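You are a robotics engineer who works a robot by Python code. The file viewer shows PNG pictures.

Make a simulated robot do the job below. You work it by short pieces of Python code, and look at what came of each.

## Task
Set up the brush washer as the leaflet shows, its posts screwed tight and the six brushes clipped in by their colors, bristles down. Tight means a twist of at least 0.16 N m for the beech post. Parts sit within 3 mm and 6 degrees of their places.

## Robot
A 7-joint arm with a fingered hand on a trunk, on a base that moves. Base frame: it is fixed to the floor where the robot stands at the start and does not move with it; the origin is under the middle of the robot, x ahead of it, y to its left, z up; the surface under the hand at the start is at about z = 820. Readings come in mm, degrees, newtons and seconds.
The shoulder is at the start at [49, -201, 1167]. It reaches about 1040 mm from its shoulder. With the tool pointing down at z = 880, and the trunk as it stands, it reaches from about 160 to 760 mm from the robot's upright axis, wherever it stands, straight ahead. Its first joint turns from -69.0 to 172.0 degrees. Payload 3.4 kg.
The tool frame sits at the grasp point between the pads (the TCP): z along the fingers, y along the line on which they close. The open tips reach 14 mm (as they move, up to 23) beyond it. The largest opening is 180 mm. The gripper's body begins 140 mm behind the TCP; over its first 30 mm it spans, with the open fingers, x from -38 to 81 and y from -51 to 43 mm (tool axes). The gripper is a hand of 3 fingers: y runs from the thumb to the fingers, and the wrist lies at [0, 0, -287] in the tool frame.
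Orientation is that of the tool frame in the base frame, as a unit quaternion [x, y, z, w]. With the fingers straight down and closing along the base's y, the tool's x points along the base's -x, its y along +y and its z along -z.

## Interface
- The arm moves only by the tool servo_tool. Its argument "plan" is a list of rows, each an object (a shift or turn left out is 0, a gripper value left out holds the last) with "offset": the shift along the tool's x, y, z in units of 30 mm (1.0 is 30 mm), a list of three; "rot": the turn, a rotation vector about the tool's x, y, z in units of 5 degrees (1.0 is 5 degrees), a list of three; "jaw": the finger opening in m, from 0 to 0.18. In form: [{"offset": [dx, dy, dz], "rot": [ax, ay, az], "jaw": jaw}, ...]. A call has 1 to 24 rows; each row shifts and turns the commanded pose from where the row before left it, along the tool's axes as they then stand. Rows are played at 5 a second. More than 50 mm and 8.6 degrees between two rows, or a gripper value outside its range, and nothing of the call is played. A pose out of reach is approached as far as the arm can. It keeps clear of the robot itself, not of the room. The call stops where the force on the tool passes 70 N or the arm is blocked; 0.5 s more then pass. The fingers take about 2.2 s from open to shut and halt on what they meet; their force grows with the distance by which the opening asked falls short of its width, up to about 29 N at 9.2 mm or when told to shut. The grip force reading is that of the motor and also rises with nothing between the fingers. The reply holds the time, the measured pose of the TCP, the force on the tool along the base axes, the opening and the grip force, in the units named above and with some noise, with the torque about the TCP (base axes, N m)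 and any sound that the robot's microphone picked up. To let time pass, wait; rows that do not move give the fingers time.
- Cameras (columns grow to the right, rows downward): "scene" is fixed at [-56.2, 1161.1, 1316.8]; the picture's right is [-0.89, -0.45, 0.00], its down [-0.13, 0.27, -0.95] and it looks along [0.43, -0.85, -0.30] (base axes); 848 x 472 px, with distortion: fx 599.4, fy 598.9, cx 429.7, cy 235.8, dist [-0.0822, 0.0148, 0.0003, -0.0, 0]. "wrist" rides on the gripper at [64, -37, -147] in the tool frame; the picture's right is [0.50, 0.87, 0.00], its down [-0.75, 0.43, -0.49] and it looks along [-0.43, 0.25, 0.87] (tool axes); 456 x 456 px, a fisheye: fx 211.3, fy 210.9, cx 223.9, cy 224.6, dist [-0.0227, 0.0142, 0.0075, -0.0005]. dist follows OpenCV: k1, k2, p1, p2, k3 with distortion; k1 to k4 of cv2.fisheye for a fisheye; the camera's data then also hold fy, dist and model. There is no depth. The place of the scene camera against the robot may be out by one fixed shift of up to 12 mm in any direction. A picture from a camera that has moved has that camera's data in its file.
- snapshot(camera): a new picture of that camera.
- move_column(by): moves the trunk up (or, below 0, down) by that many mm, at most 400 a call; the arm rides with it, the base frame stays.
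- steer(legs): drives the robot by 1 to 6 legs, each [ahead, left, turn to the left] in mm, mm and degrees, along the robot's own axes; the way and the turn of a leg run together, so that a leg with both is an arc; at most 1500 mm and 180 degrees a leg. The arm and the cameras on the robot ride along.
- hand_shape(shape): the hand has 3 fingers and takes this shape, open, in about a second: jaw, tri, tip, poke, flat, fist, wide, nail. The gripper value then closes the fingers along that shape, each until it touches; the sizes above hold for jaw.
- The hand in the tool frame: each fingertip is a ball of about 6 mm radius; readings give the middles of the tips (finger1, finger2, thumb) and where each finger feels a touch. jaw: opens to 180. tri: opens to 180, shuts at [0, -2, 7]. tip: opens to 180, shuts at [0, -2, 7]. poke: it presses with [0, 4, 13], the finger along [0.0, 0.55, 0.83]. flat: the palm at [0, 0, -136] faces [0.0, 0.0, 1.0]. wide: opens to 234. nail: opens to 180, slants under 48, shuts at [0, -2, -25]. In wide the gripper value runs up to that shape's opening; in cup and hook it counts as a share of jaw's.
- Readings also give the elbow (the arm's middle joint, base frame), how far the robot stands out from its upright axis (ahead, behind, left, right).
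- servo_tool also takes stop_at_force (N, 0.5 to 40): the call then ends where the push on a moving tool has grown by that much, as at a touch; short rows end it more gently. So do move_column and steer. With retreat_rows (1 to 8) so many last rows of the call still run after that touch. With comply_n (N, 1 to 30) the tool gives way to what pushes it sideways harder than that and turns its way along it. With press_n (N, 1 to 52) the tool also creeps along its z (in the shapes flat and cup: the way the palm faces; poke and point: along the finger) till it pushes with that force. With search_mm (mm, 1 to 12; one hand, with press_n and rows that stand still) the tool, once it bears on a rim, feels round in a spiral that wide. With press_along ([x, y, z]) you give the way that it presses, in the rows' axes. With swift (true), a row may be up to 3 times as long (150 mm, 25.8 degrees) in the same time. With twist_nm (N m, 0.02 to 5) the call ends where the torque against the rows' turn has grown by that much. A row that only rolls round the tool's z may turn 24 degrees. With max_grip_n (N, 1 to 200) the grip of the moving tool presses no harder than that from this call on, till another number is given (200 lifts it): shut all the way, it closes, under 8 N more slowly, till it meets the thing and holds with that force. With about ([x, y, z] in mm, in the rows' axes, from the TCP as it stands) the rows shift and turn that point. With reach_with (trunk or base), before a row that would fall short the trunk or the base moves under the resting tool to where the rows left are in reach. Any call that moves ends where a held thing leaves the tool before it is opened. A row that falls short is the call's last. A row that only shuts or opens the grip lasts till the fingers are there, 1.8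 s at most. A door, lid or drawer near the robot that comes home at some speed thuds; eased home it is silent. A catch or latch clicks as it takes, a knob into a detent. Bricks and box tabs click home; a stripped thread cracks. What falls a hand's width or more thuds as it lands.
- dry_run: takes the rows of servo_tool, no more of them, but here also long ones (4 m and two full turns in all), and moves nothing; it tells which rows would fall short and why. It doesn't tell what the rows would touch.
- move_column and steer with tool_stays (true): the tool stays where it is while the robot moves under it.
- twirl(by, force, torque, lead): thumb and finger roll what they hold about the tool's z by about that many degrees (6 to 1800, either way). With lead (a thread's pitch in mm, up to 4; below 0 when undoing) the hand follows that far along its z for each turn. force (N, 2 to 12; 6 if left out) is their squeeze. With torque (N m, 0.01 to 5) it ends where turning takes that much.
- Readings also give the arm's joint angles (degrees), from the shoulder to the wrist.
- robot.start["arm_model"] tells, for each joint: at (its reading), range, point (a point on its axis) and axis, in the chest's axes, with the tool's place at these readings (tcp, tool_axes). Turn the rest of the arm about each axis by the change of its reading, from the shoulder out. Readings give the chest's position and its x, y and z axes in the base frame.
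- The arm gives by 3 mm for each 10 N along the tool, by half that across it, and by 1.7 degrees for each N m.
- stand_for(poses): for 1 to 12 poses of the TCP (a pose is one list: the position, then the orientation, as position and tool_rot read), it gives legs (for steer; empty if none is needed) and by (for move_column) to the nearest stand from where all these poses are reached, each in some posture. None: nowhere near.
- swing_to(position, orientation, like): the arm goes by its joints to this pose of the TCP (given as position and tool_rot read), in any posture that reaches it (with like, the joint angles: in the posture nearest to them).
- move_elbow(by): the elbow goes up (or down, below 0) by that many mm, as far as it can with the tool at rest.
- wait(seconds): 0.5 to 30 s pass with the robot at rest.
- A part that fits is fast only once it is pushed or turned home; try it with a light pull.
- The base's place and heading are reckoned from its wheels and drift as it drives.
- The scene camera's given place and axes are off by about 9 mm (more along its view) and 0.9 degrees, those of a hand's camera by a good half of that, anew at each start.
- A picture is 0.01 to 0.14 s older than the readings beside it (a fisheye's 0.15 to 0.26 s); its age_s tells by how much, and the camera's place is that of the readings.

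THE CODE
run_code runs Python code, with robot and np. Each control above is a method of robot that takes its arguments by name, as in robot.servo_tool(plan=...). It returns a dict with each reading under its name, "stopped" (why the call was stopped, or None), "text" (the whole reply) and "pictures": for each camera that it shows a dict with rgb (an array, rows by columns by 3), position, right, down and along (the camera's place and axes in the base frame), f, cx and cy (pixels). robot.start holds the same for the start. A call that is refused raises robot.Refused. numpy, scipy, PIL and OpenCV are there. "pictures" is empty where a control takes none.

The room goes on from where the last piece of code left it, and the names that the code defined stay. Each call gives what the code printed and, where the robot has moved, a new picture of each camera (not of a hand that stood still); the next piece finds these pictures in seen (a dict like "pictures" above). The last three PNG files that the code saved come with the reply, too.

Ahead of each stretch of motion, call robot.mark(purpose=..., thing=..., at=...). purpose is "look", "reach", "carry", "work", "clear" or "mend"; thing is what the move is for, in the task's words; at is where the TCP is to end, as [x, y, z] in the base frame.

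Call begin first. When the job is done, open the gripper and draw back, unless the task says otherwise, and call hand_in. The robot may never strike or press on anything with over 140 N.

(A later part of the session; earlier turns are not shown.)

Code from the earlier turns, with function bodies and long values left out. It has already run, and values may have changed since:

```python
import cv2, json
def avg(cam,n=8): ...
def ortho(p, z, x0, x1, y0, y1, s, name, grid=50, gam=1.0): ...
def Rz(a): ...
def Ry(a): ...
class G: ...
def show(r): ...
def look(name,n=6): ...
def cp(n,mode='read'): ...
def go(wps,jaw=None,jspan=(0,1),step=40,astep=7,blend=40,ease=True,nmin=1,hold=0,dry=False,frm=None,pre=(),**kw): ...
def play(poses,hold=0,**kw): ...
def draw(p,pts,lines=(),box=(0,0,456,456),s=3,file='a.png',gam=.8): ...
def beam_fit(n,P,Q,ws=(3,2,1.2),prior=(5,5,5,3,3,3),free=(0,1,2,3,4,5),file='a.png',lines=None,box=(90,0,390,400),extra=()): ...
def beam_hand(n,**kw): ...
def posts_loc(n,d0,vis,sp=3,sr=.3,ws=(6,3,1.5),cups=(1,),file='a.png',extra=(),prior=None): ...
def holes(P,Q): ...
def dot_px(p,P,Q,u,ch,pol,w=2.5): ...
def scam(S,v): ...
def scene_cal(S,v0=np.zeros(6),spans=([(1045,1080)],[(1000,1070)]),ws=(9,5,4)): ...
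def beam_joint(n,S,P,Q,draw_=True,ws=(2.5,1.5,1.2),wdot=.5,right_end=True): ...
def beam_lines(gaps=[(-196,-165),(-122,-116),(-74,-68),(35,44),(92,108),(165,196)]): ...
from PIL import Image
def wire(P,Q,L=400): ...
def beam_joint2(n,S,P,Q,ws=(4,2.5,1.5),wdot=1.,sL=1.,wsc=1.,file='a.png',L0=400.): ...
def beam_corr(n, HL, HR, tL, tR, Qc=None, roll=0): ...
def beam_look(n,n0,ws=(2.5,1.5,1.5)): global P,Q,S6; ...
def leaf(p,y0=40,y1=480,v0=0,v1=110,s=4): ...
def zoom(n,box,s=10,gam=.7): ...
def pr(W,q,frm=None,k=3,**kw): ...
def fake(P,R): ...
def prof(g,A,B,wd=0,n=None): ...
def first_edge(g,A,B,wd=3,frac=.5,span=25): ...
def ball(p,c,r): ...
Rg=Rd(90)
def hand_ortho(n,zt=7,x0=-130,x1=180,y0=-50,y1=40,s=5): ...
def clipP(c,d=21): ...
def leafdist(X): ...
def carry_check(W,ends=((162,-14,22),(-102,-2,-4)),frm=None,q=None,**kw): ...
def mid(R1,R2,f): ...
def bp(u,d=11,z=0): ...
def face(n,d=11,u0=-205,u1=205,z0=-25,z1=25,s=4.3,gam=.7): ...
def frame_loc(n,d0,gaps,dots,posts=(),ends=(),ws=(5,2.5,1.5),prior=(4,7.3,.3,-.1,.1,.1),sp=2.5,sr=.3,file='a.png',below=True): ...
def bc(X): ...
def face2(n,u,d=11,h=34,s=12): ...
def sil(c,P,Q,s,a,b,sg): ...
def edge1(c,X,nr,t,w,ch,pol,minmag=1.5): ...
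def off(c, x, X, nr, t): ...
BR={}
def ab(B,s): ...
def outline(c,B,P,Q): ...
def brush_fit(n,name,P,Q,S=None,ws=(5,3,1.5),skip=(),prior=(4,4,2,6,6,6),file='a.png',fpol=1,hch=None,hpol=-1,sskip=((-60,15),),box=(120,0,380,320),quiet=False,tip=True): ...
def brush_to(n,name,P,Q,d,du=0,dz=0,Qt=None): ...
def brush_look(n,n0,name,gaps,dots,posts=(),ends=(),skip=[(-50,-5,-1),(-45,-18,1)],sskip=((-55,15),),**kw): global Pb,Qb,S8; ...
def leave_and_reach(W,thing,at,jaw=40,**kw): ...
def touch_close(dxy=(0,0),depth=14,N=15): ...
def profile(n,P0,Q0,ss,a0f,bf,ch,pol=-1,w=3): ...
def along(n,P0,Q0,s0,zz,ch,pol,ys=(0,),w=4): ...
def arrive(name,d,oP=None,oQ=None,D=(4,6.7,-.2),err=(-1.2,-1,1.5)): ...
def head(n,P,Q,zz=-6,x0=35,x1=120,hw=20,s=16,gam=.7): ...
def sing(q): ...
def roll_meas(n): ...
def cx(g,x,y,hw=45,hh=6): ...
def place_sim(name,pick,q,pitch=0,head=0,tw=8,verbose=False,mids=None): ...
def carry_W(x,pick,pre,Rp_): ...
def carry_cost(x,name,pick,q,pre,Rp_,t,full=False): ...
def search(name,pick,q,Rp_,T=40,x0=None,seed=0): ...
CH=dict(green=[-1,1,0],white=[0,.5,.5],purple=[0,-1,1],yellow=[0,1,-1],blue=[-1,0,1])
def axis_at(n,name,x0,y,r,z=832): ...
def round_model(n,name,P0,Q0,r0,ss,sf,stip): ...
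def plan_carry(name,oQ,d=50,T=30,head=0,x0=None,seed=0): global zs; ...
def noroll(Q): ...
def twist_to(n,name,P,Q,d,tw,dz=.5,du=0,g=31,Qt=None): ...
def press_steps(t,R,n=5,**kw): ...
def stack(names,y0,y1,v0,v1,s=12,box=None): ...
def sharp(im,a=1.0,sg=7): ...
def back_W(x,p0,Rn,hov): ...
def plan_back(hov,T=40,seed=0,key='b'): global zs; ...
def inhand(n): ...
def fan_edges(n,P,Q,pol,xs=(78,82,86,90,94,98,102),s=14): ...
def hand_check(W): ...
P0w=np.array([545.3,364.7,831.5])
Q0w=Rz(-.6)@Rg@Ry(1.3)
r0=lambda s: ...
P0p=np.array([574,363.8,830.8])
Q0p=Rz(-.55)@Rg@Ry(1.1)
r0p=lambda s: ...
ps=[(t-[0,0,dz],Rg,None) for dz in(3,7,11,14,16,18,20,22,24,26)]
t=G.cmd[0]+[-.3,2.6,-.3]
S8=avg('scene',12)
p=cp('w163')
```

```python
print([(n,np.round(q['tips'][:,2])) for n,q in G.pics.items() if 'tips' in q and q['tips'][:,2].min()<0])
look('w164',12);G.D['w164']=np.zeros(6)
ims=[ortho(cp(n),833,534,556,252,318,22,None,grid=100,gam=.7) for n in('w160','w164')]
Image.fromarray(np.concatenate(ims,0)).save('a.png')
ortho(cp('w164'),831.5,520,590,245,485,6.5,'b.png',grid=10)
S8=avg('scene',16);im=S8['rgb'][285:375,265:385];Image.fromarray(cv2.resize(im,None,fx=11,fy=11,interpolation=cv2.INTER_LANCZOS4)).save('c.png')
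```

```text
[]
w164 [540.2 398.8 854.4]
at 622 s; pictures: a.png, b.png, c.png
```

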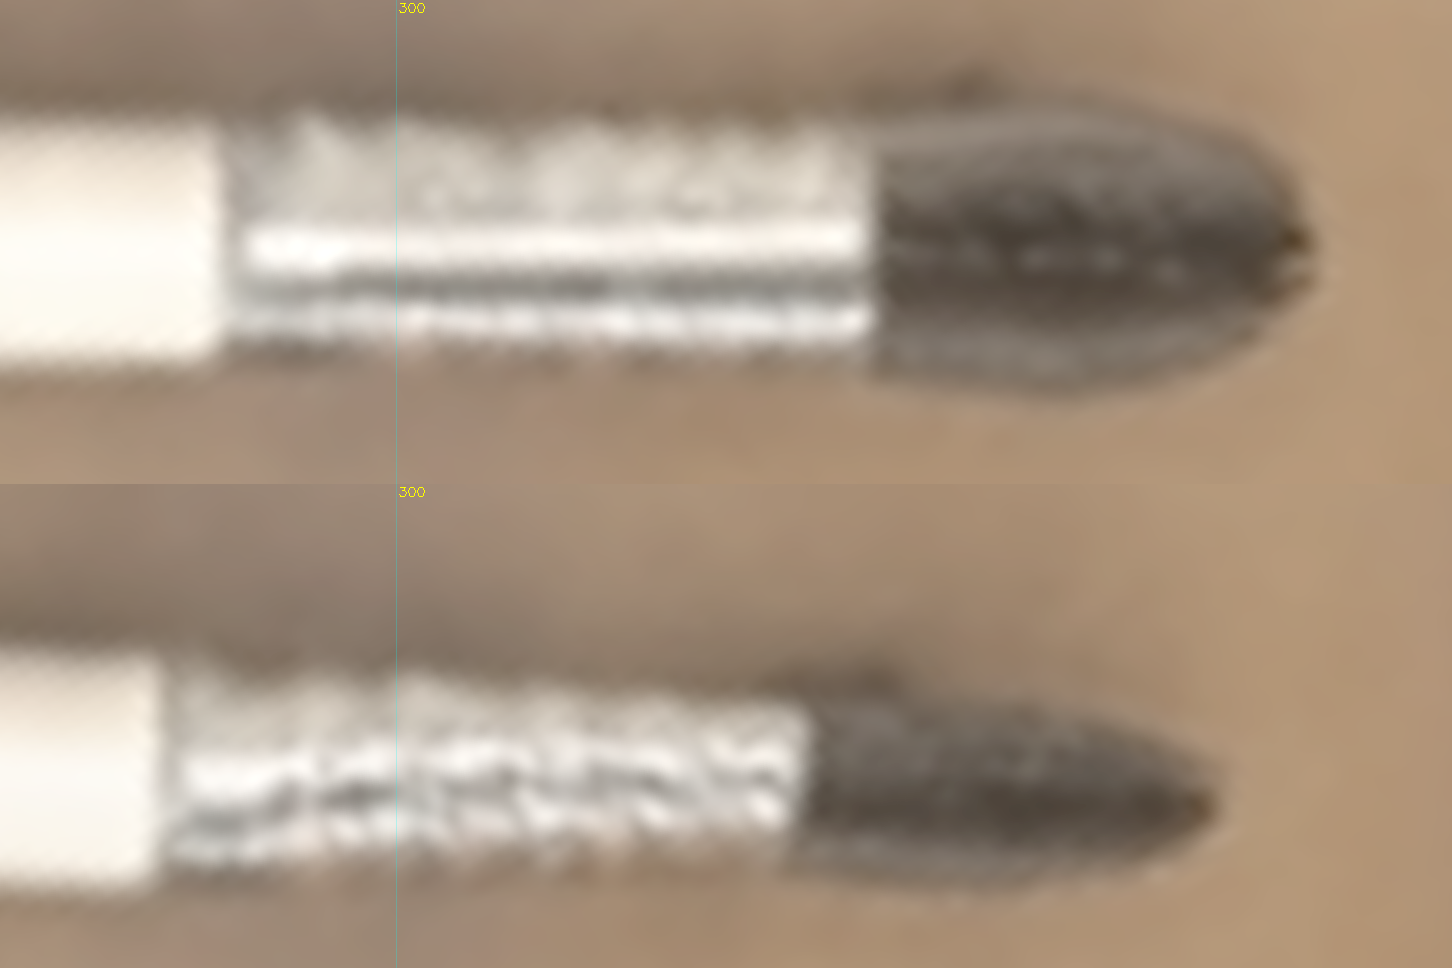

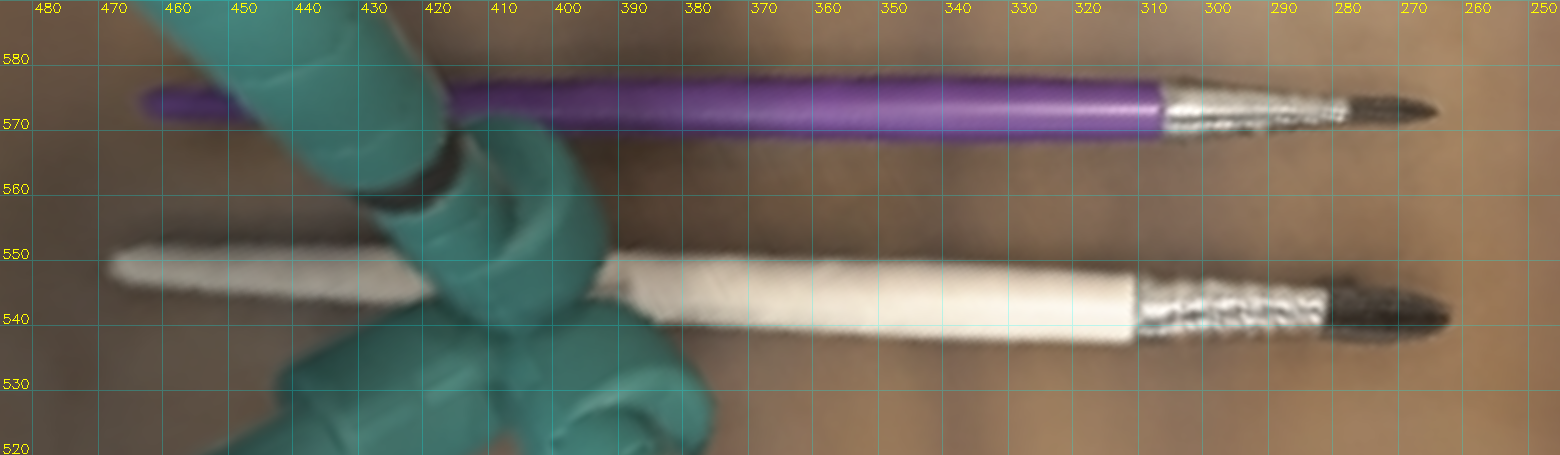

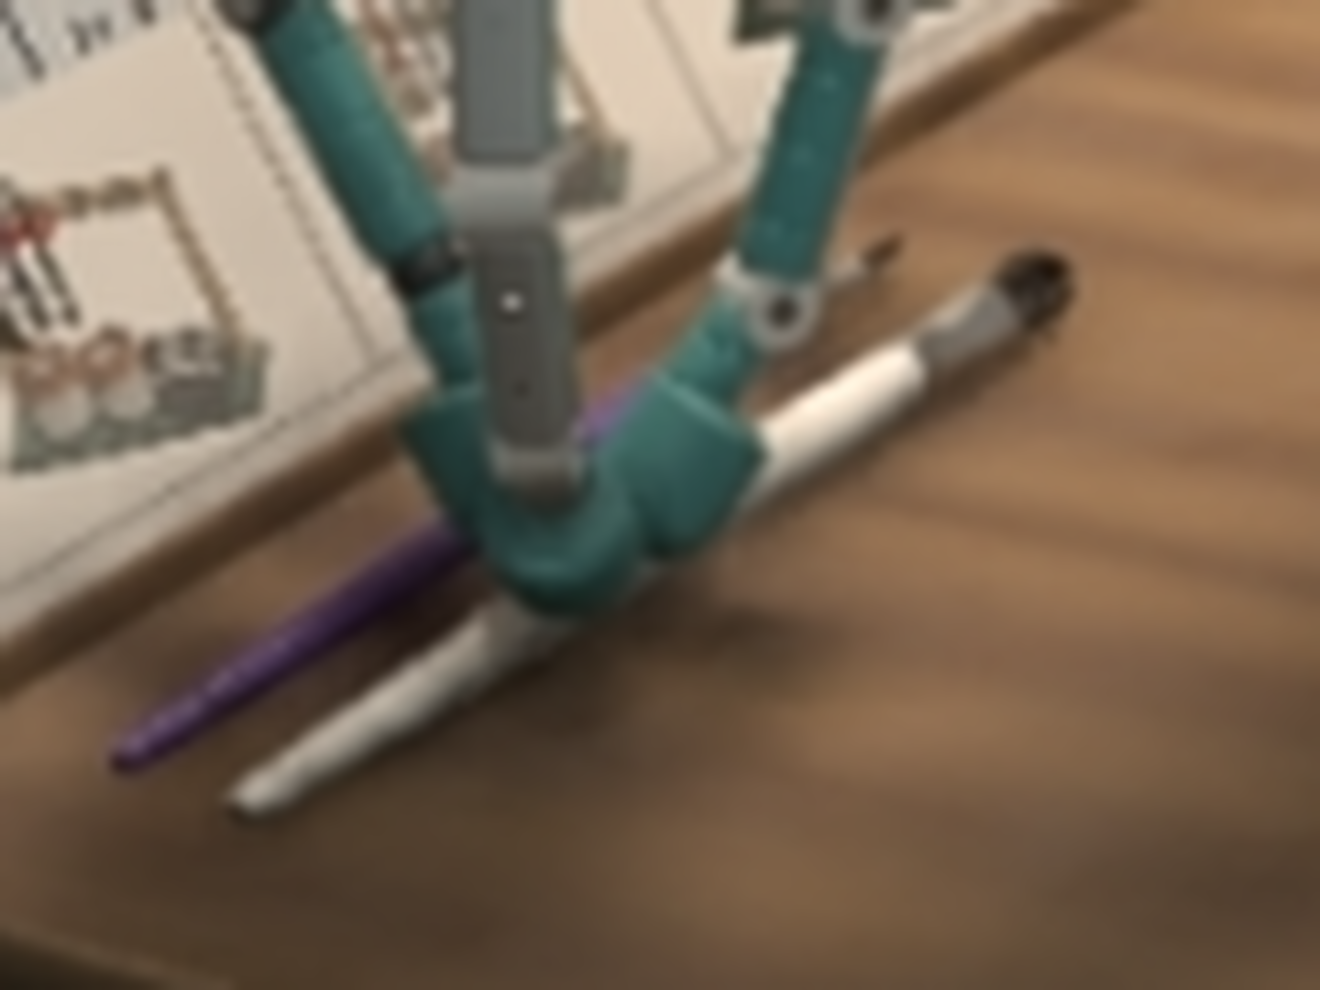

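```python
t=np.array([522,397,897.])
robot.mark(purpose='mend',thing='white brush',at=[540,397,850])
r=go([(G.cmd[0]+[-3,0,20],Rg),(t,Rg)],step=25)
r=robot.hand_shape(shape='nail');show(r);G.jaw=.18
r=go([(np.array([537,397,872.]),Rg)],jaw=26,jspan=(0,.3),step=8,hold=4)
look('w165',10);G.D['w165']=np.zeros(6)
S8=avg('scene',16);im=S8['rgb'][215:375,235:405];Image.fromarray(cv2.resize(im,None,fx=7,fy=7,interpolation=cv2.INTER_LANCZOS4)).save('c.png')
Image.fromarray(zoom('w165',(60,20,400,400),s=3.5,gam=.85)).save('a.png')
```

```text
t 623.7 p [522.4 397.1 897.2] z [ 0.006 -0.    -1.   ] y [-1.     0.004 -0.006] F [-0.1, -0.9, -0.7] T [-0.01, -0.01, -0.02] open 0.0 gf 10.2 stop None
   q [74.5, -4.7, -94.6, 82.2, 74.2, -84.9, -91.7] tips [[4.1, 2.7, 8.1], [-4.8, 2.0, 7.6], [0.3, -4.1, 7.0]] {}
   err [0.4 0.1 0.2] [-0.   -0.32 -0.24]
t 624.6 p [522.2 397.2 897.5] z [ 0.006 -0.    -1.   ] y [-1.     0.004 -0.006] F [-0.2, -0.7, 0.4] T [0.03, 0.0, 0.0] open 178.0 gf 0.0 stop None
   q [74.5, -4.7, -94.6, 82.1, 74.2, -84.9, -91.7] tips [[82.5, 46.7, 8.4], [-82.3, 47.0, 7.0], [0.4, -93.0, 7.5]] {}
t 627.1 p [537.2 397.3 871.4] z [ 0.003 -0.003 -1.   ] y [-1.     0.003 -0.003] F [0.2, -0.4, -0.4] T [0.0, -0.04, -0.01] open 26.6 gf 0.0 stop None
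   q [72.7, -6.2, -95.7, 76.6, 73.3, -82.7, -95.2] tips [[17.2, 10.4, -24.8], [-16.6, 9.8, -24.5], [-0.7, -20.1, -24.6]] {'mean force': [0.04, 0.05, 0.03]}
   err [ 0.2  0.3 -0.6] [-0.16 -0.16 -0.16]
w165 [537.8 397.1 871.2]
at 627 s; pictures: scene, wrist, c.png, a.png
```

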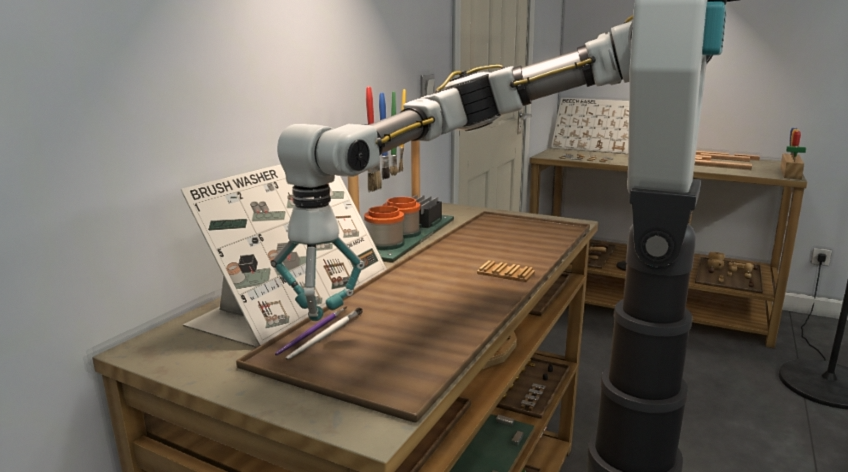

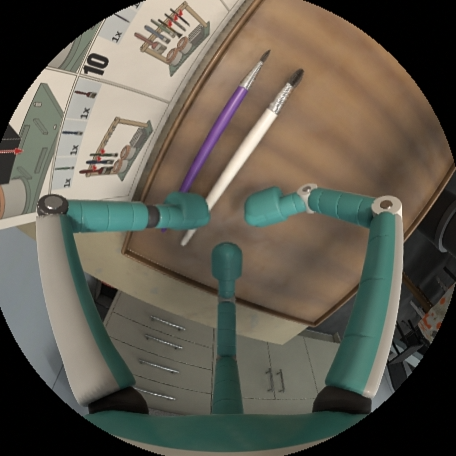

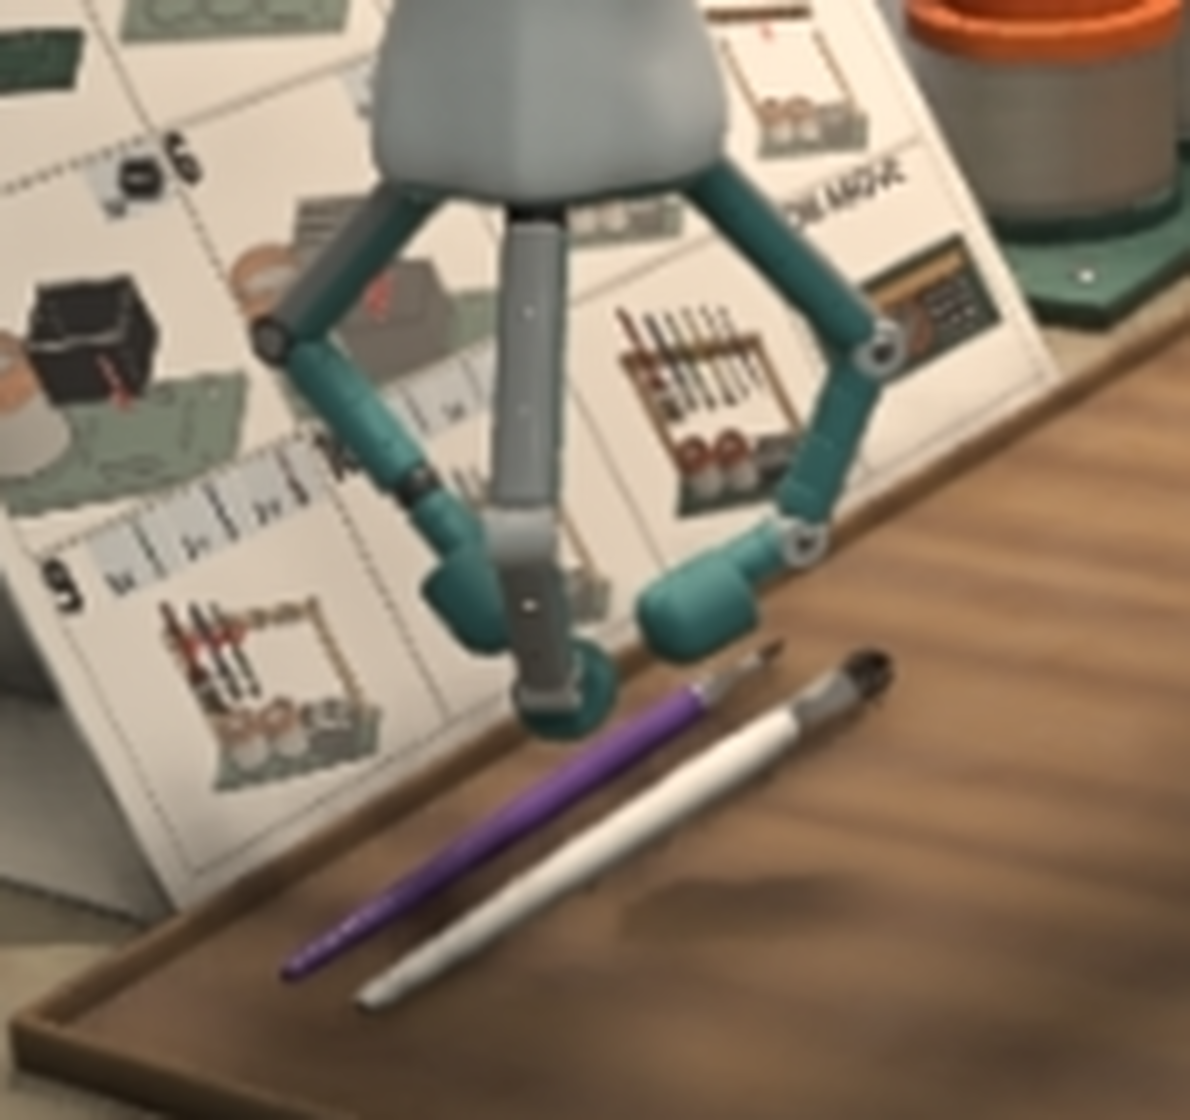

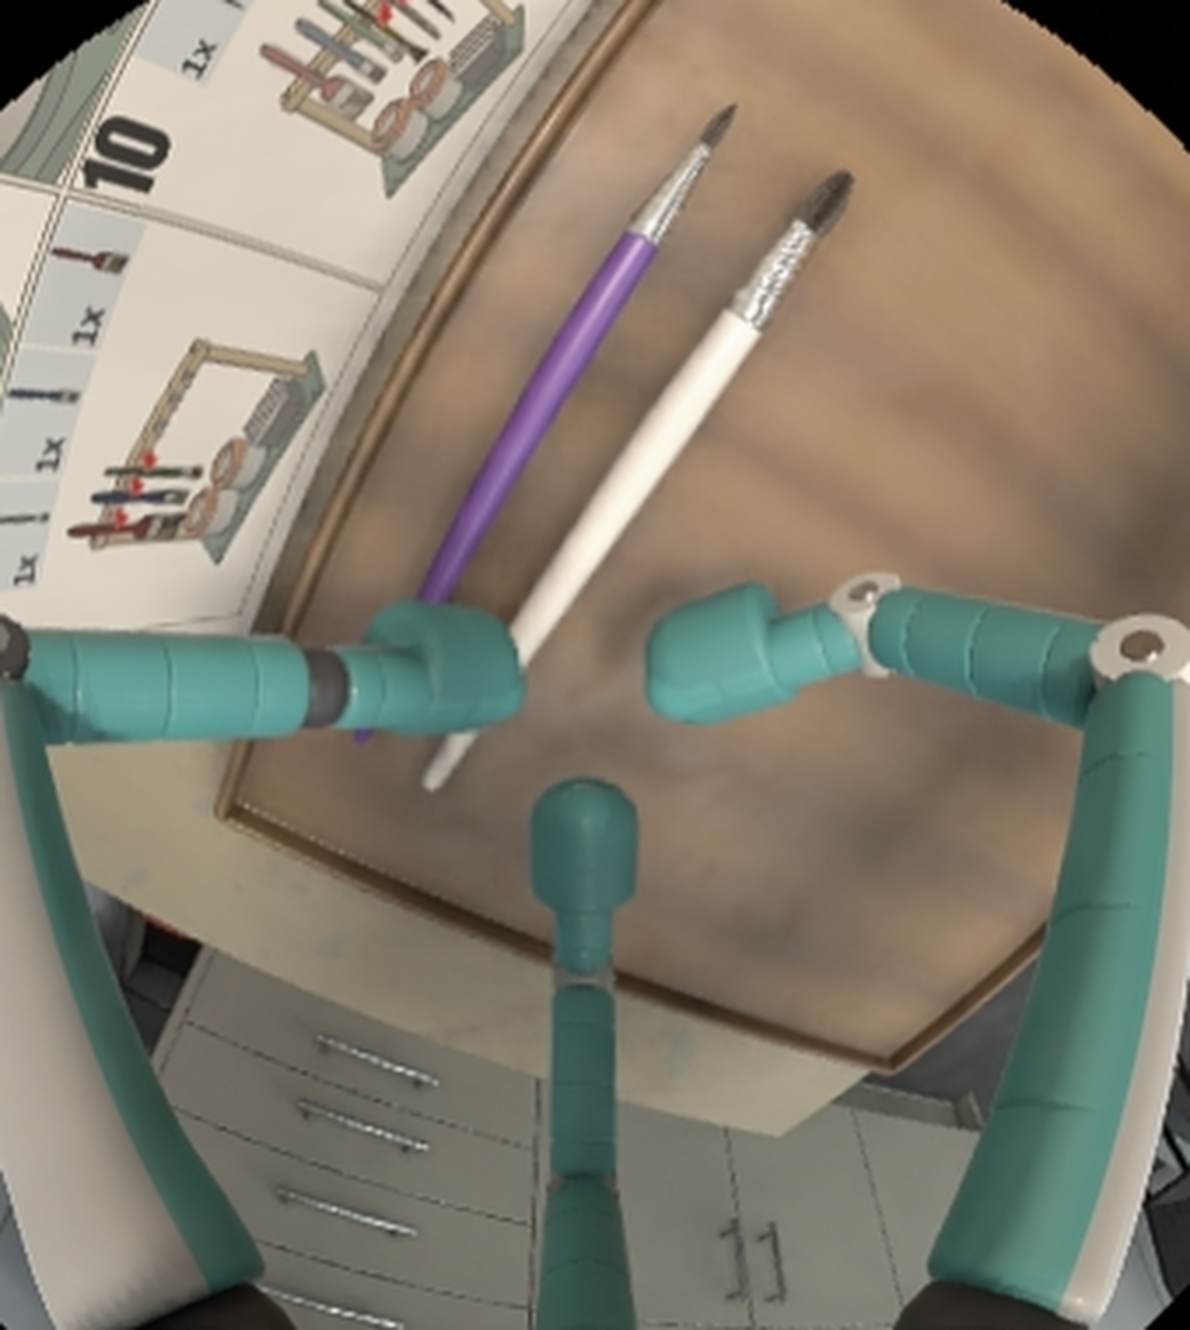

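```python
def ball(p,X,r):
    v=X-np.array(p['position']);v/=np.linalg.norm(v);a=np.cross(v,[0,0.3,1.]);a/=np.linalg.norm(a);b=np.cross(v,a)
    return [X+r*(a*np.cos(t)+b*np.sin(t)) for t in np.linspace(0,2*np.pi,30)]
p=cp('w165');tips=np.array(G.last['fingertips']);Xs=[p['P']+p['R']@v for v in tips]
draw(p,[],[ball(p,X,6) for X in Xs]+[[X,X+p['R'][:,2]*12] for X in Xs],box=(140,160,330,310),s=8,file='a.png')
s=scam(S8,G.sv);Xm=[X+[2,3,0] for X in Xs]
draw(s,[],[ball(s,X,6) for X in Xm]+[[X,X+p['R'][:,2]*12] for X in Xm],box=(280,270,370,335),s=16,file='b.png')
p=cp('w160');Xs=[p['P']+p['R']@v for v in G.pics['w160']['tips']]
draw(p,[],[ball(p,X,6) for X in Xs]+[[X,X+p['R'][:,2]*12] for X in Xs],box=(160,160,310,280),s=8,file='c.png');
```

```text
at 627 s; pictures: a.png, b.png, c.png
```

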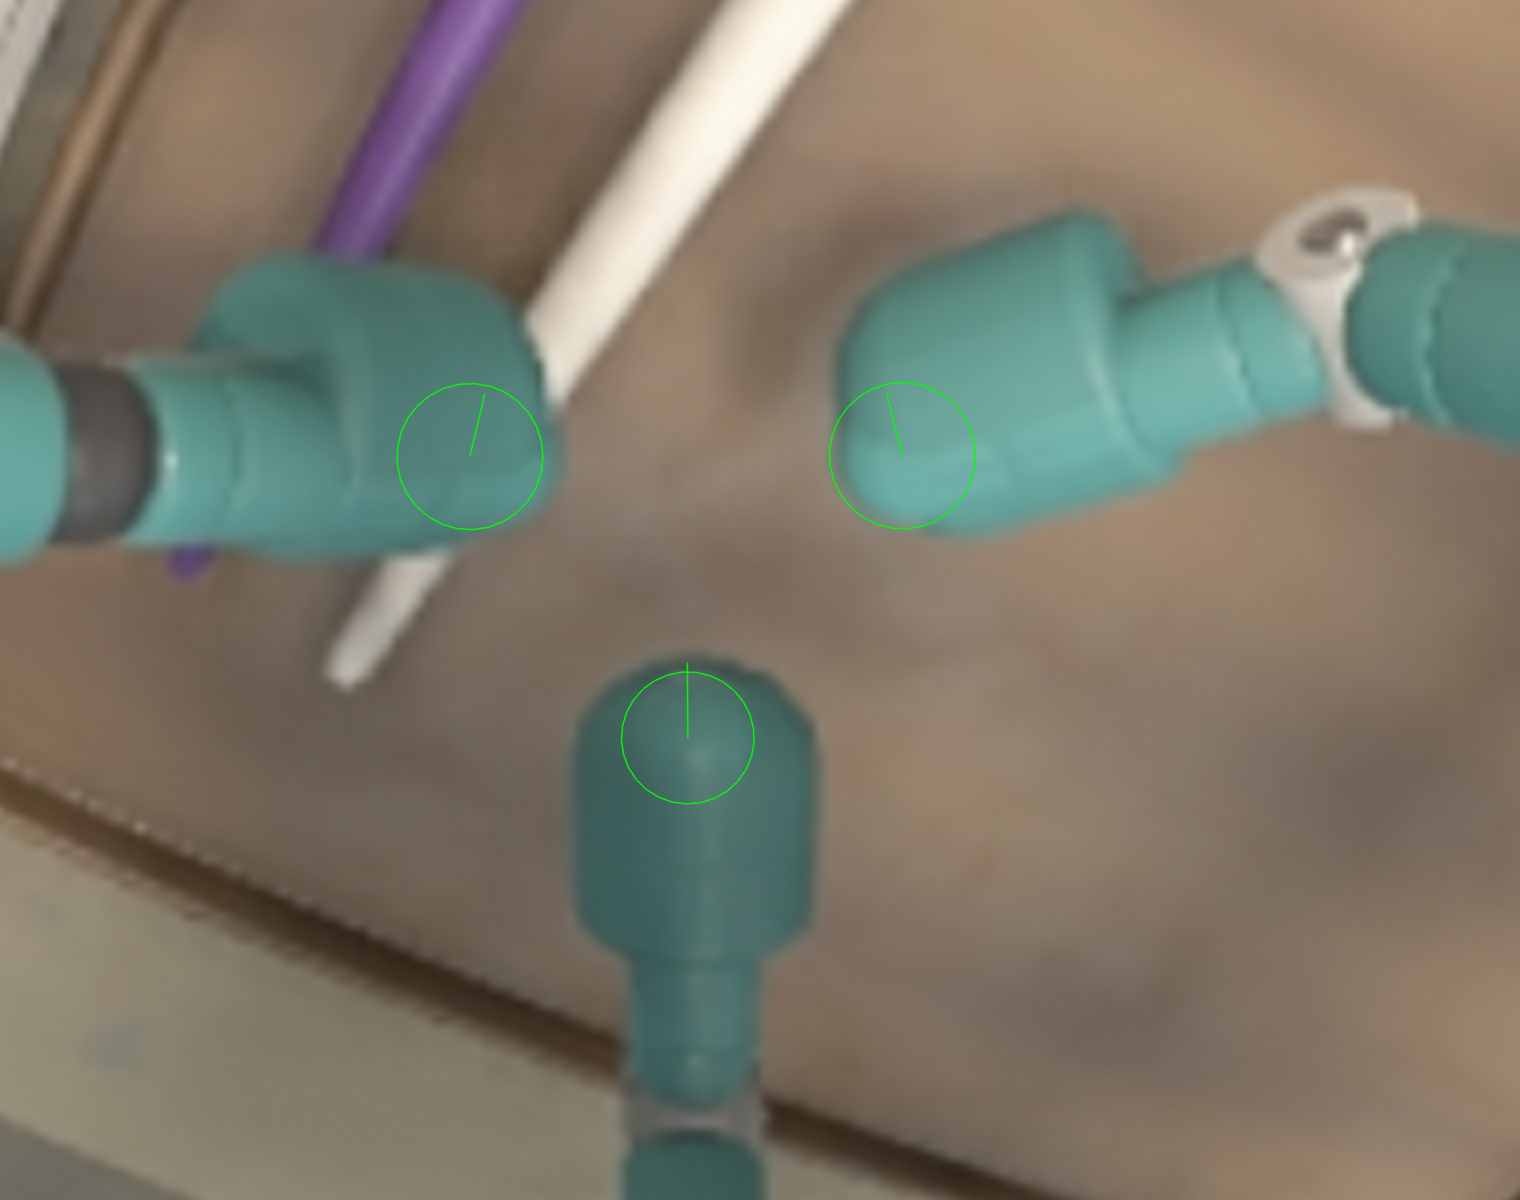

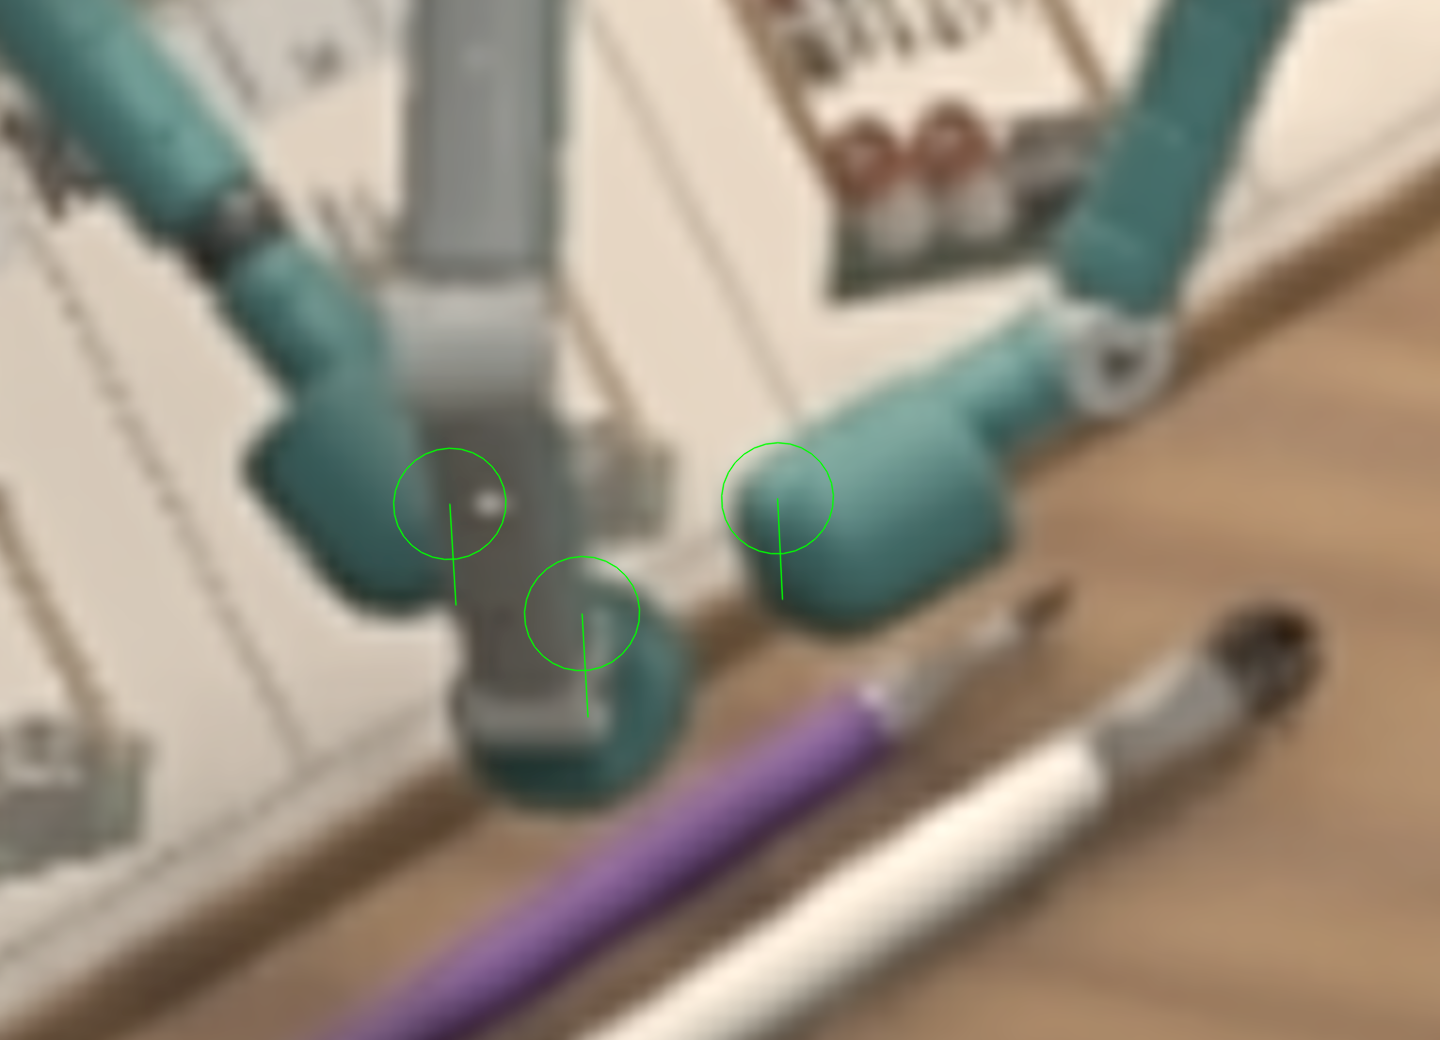

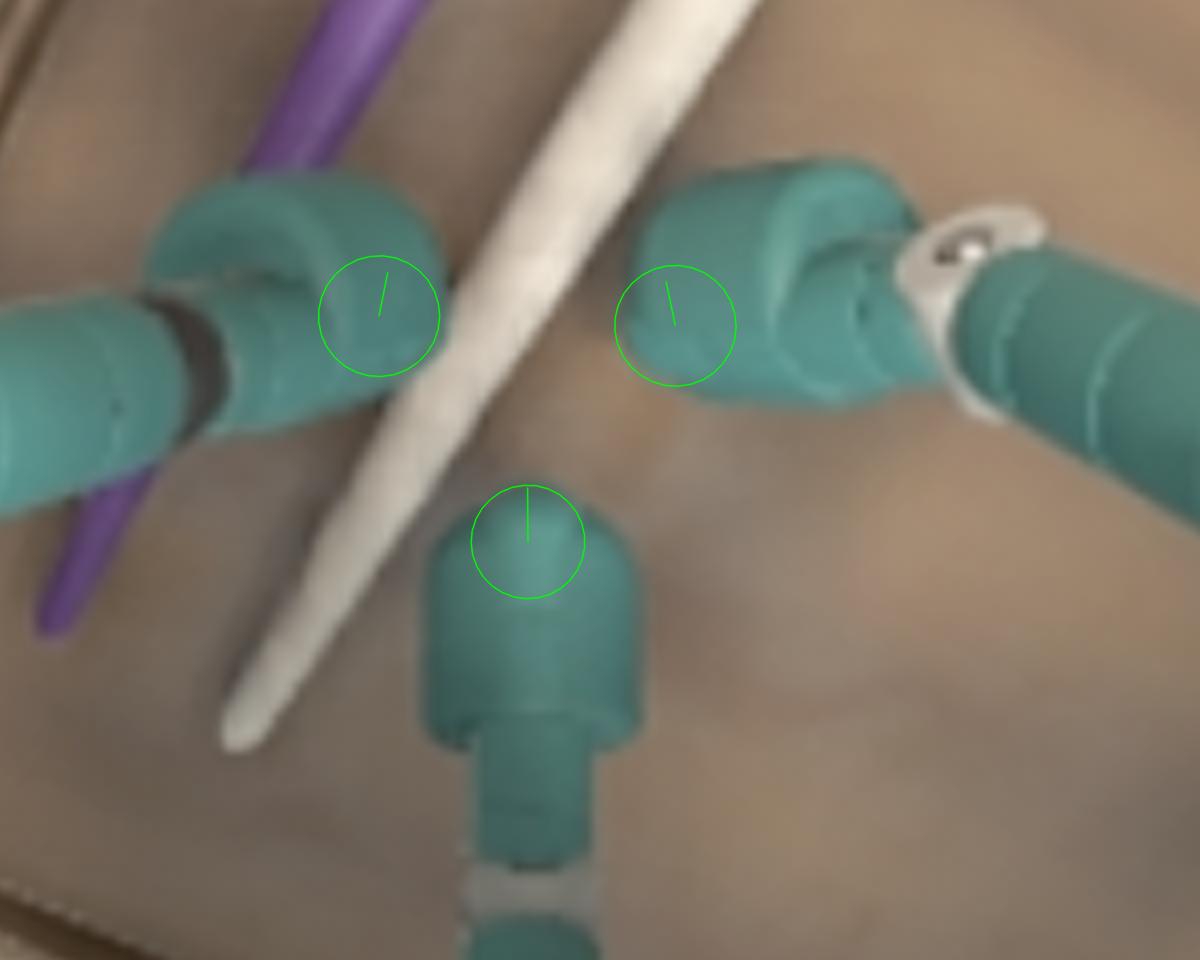

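```python
ortho(cp('w165'),831.5,520,620,245,485,6.5,'b.png',grid=10)
robot.mark(purpose='mend',thing='white brush',at=[539,329,810])
t=np.array([539,329,832.])
r=go([(t,Rg)],jaw=22,step=25,hold=2)
look('w166',10);G.D['w166']=np.zeros(6)
ortho(cp('w166'),831.5,520,620,245,485,6.5,'a.png',grid=10)
```

```text
t 629.3 p [540.8 328.6 831.2] z [ 0.003 -0.003 -1.   ] y [-1.     0.003 -0.003] F [0.1, 0.3, 0.4] T [0.0, -0.01, 0.03] open 22.4 gf 0.0 stop None
   q [70.6, 3.3, -98.4, 84.2, 70.6, -79.3, -95.7] tips [[14.8, 8.5, -24.7], [-15.3, 8.5, -25.3], [-0.1, -17.6, -25.1]] {'mean force': [0.05, 0.18, -0.05]}
   err [ 1.8 -0.4 -0.8] [-0.16 -0.16 -0.16]
w166 [540.1 328.6 832.1]
at 629 s; pictures: scene, wrist, b.png, a.png
```

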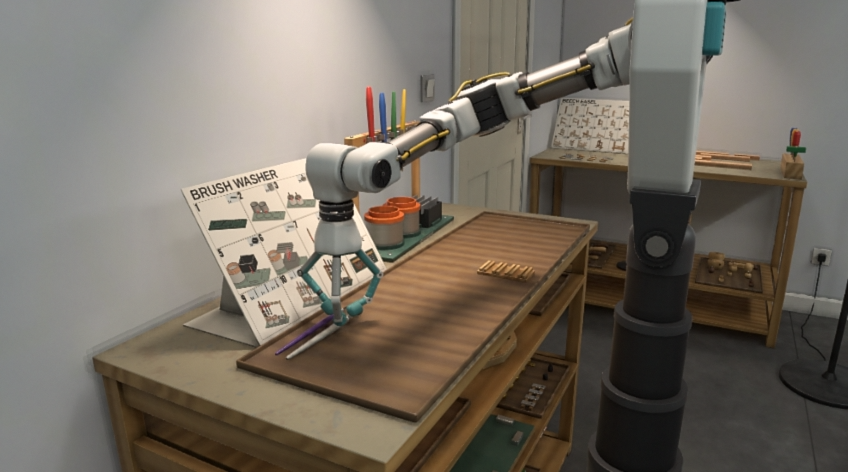

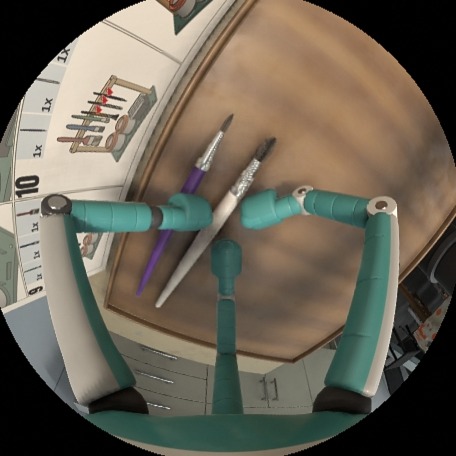

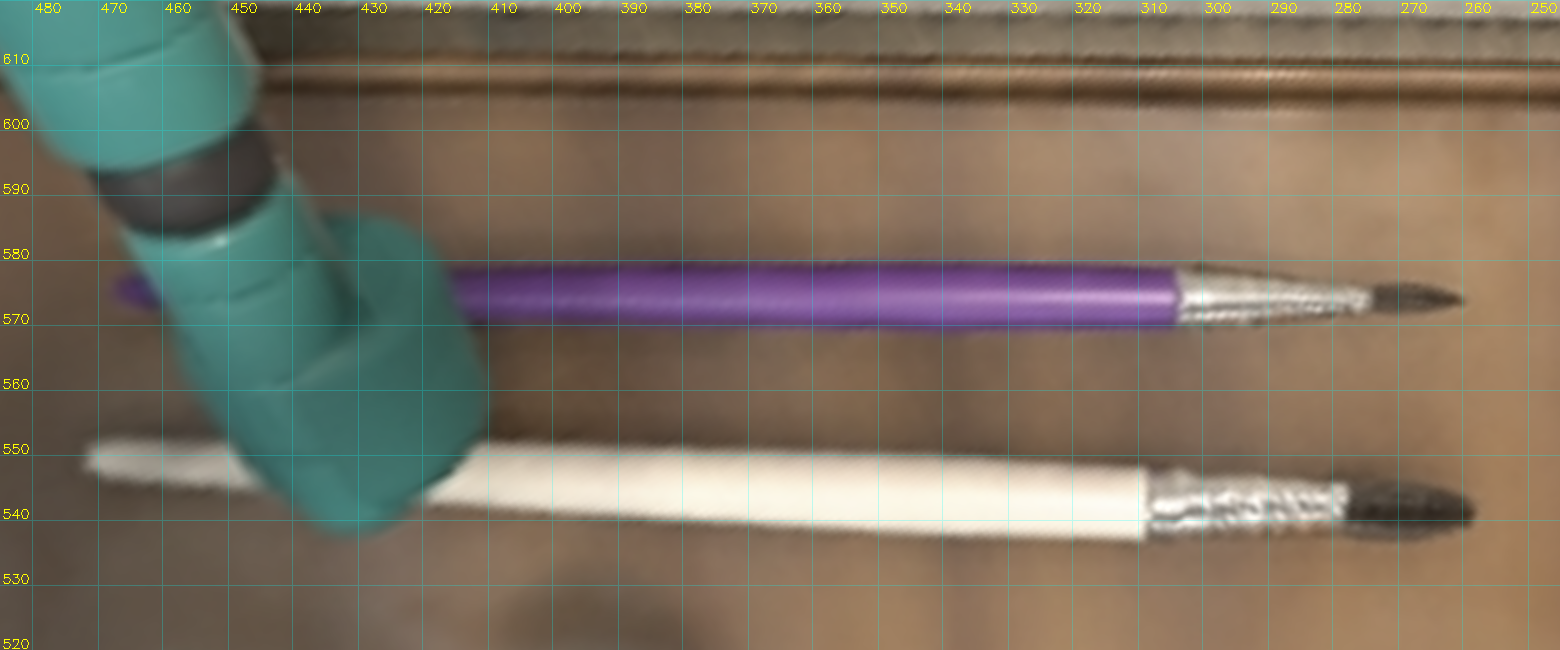

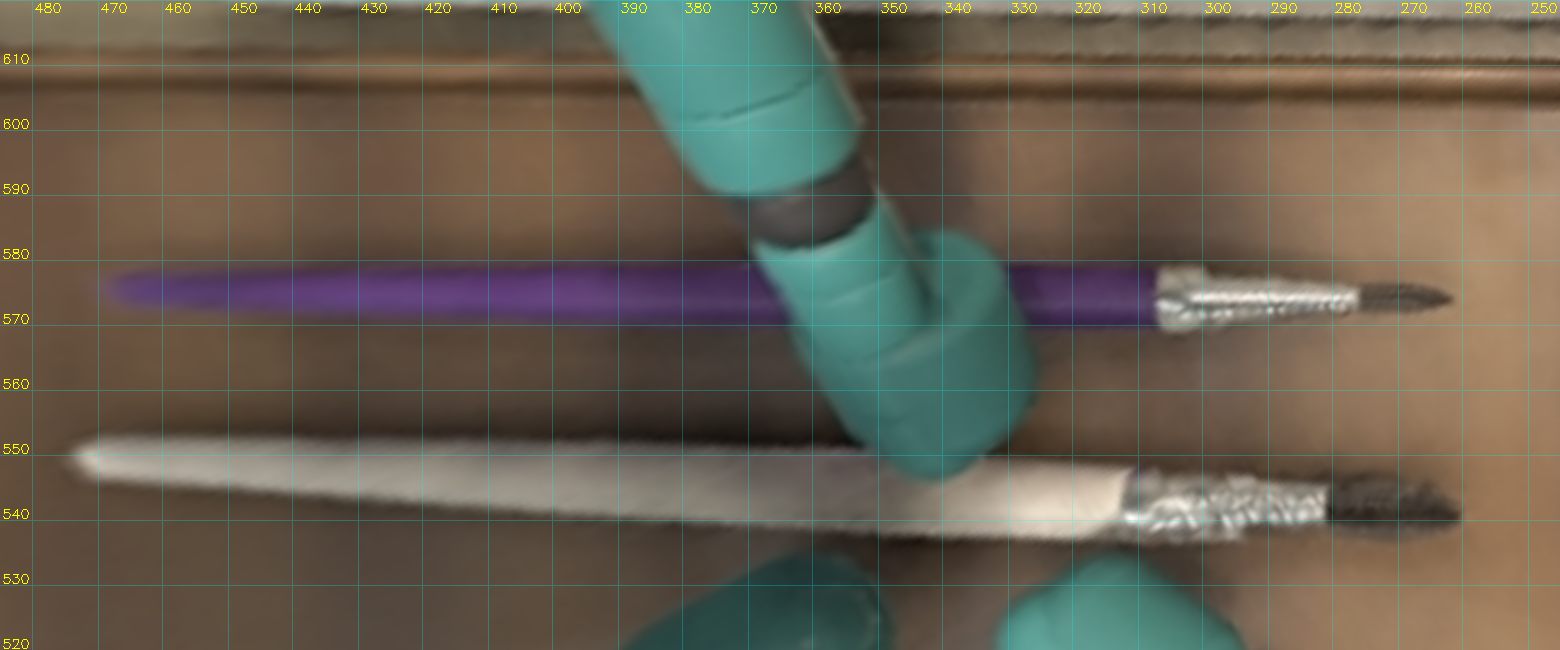

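```python
Rw=Rz(-2.1)@Rg
t=G.cmd[0]+[-1.4,0,0]
ps=[(t-[0,0,dz],Rw,None) for dz in(4,8,11,13,15,17,19,21,23,25,27,29)]
r=play(ps,stop_at_force=2)
look('w167',10);G.D['w167']=np.zeros(6)
ortho(cp('w167'),831.5,520,620,245,485,6.5,'a.png',grid=10)
S8=avg('scene',16);im=S8['rgb'][270:370,275:395];Image.fromarray(cv2.resize(im,None,fx=11,fy=11,interpolation=cv2.INTER_LANCZOS4)).save('c.png')
```

```text
t 632.3 p [537.2 328.4 806.8] z [ 0.001 -0.001 -1.   ] y [-0.999  0.037 -0.001] F [-0.5, -0.1, 1.3] T [-0.02, -0.03, 0.0] open 22.5 gf 0.1 stop stopped in row 12: the force on the tool changed by as much as was asked; the commanded pose now lies on the row's line, as far along as the tool got
   q [68.4, 2.6, -99.2, 81.9, 68.9, -77.6, -94.5] tips [[14.8, 8.5, -24.7], [-15.3, 8.5, -25.3], [-0.1, -17.6, -25.1]] {'touch': [None, None, [0.2, -17.9, -18.4]]}
   err [-0.4 -0.6  0. ] [-0.08 -0.08 -0.01]
w167 [537.1 329.  807.3]
at 632 s; pictures: scene, wrist, a.png, c.png
```

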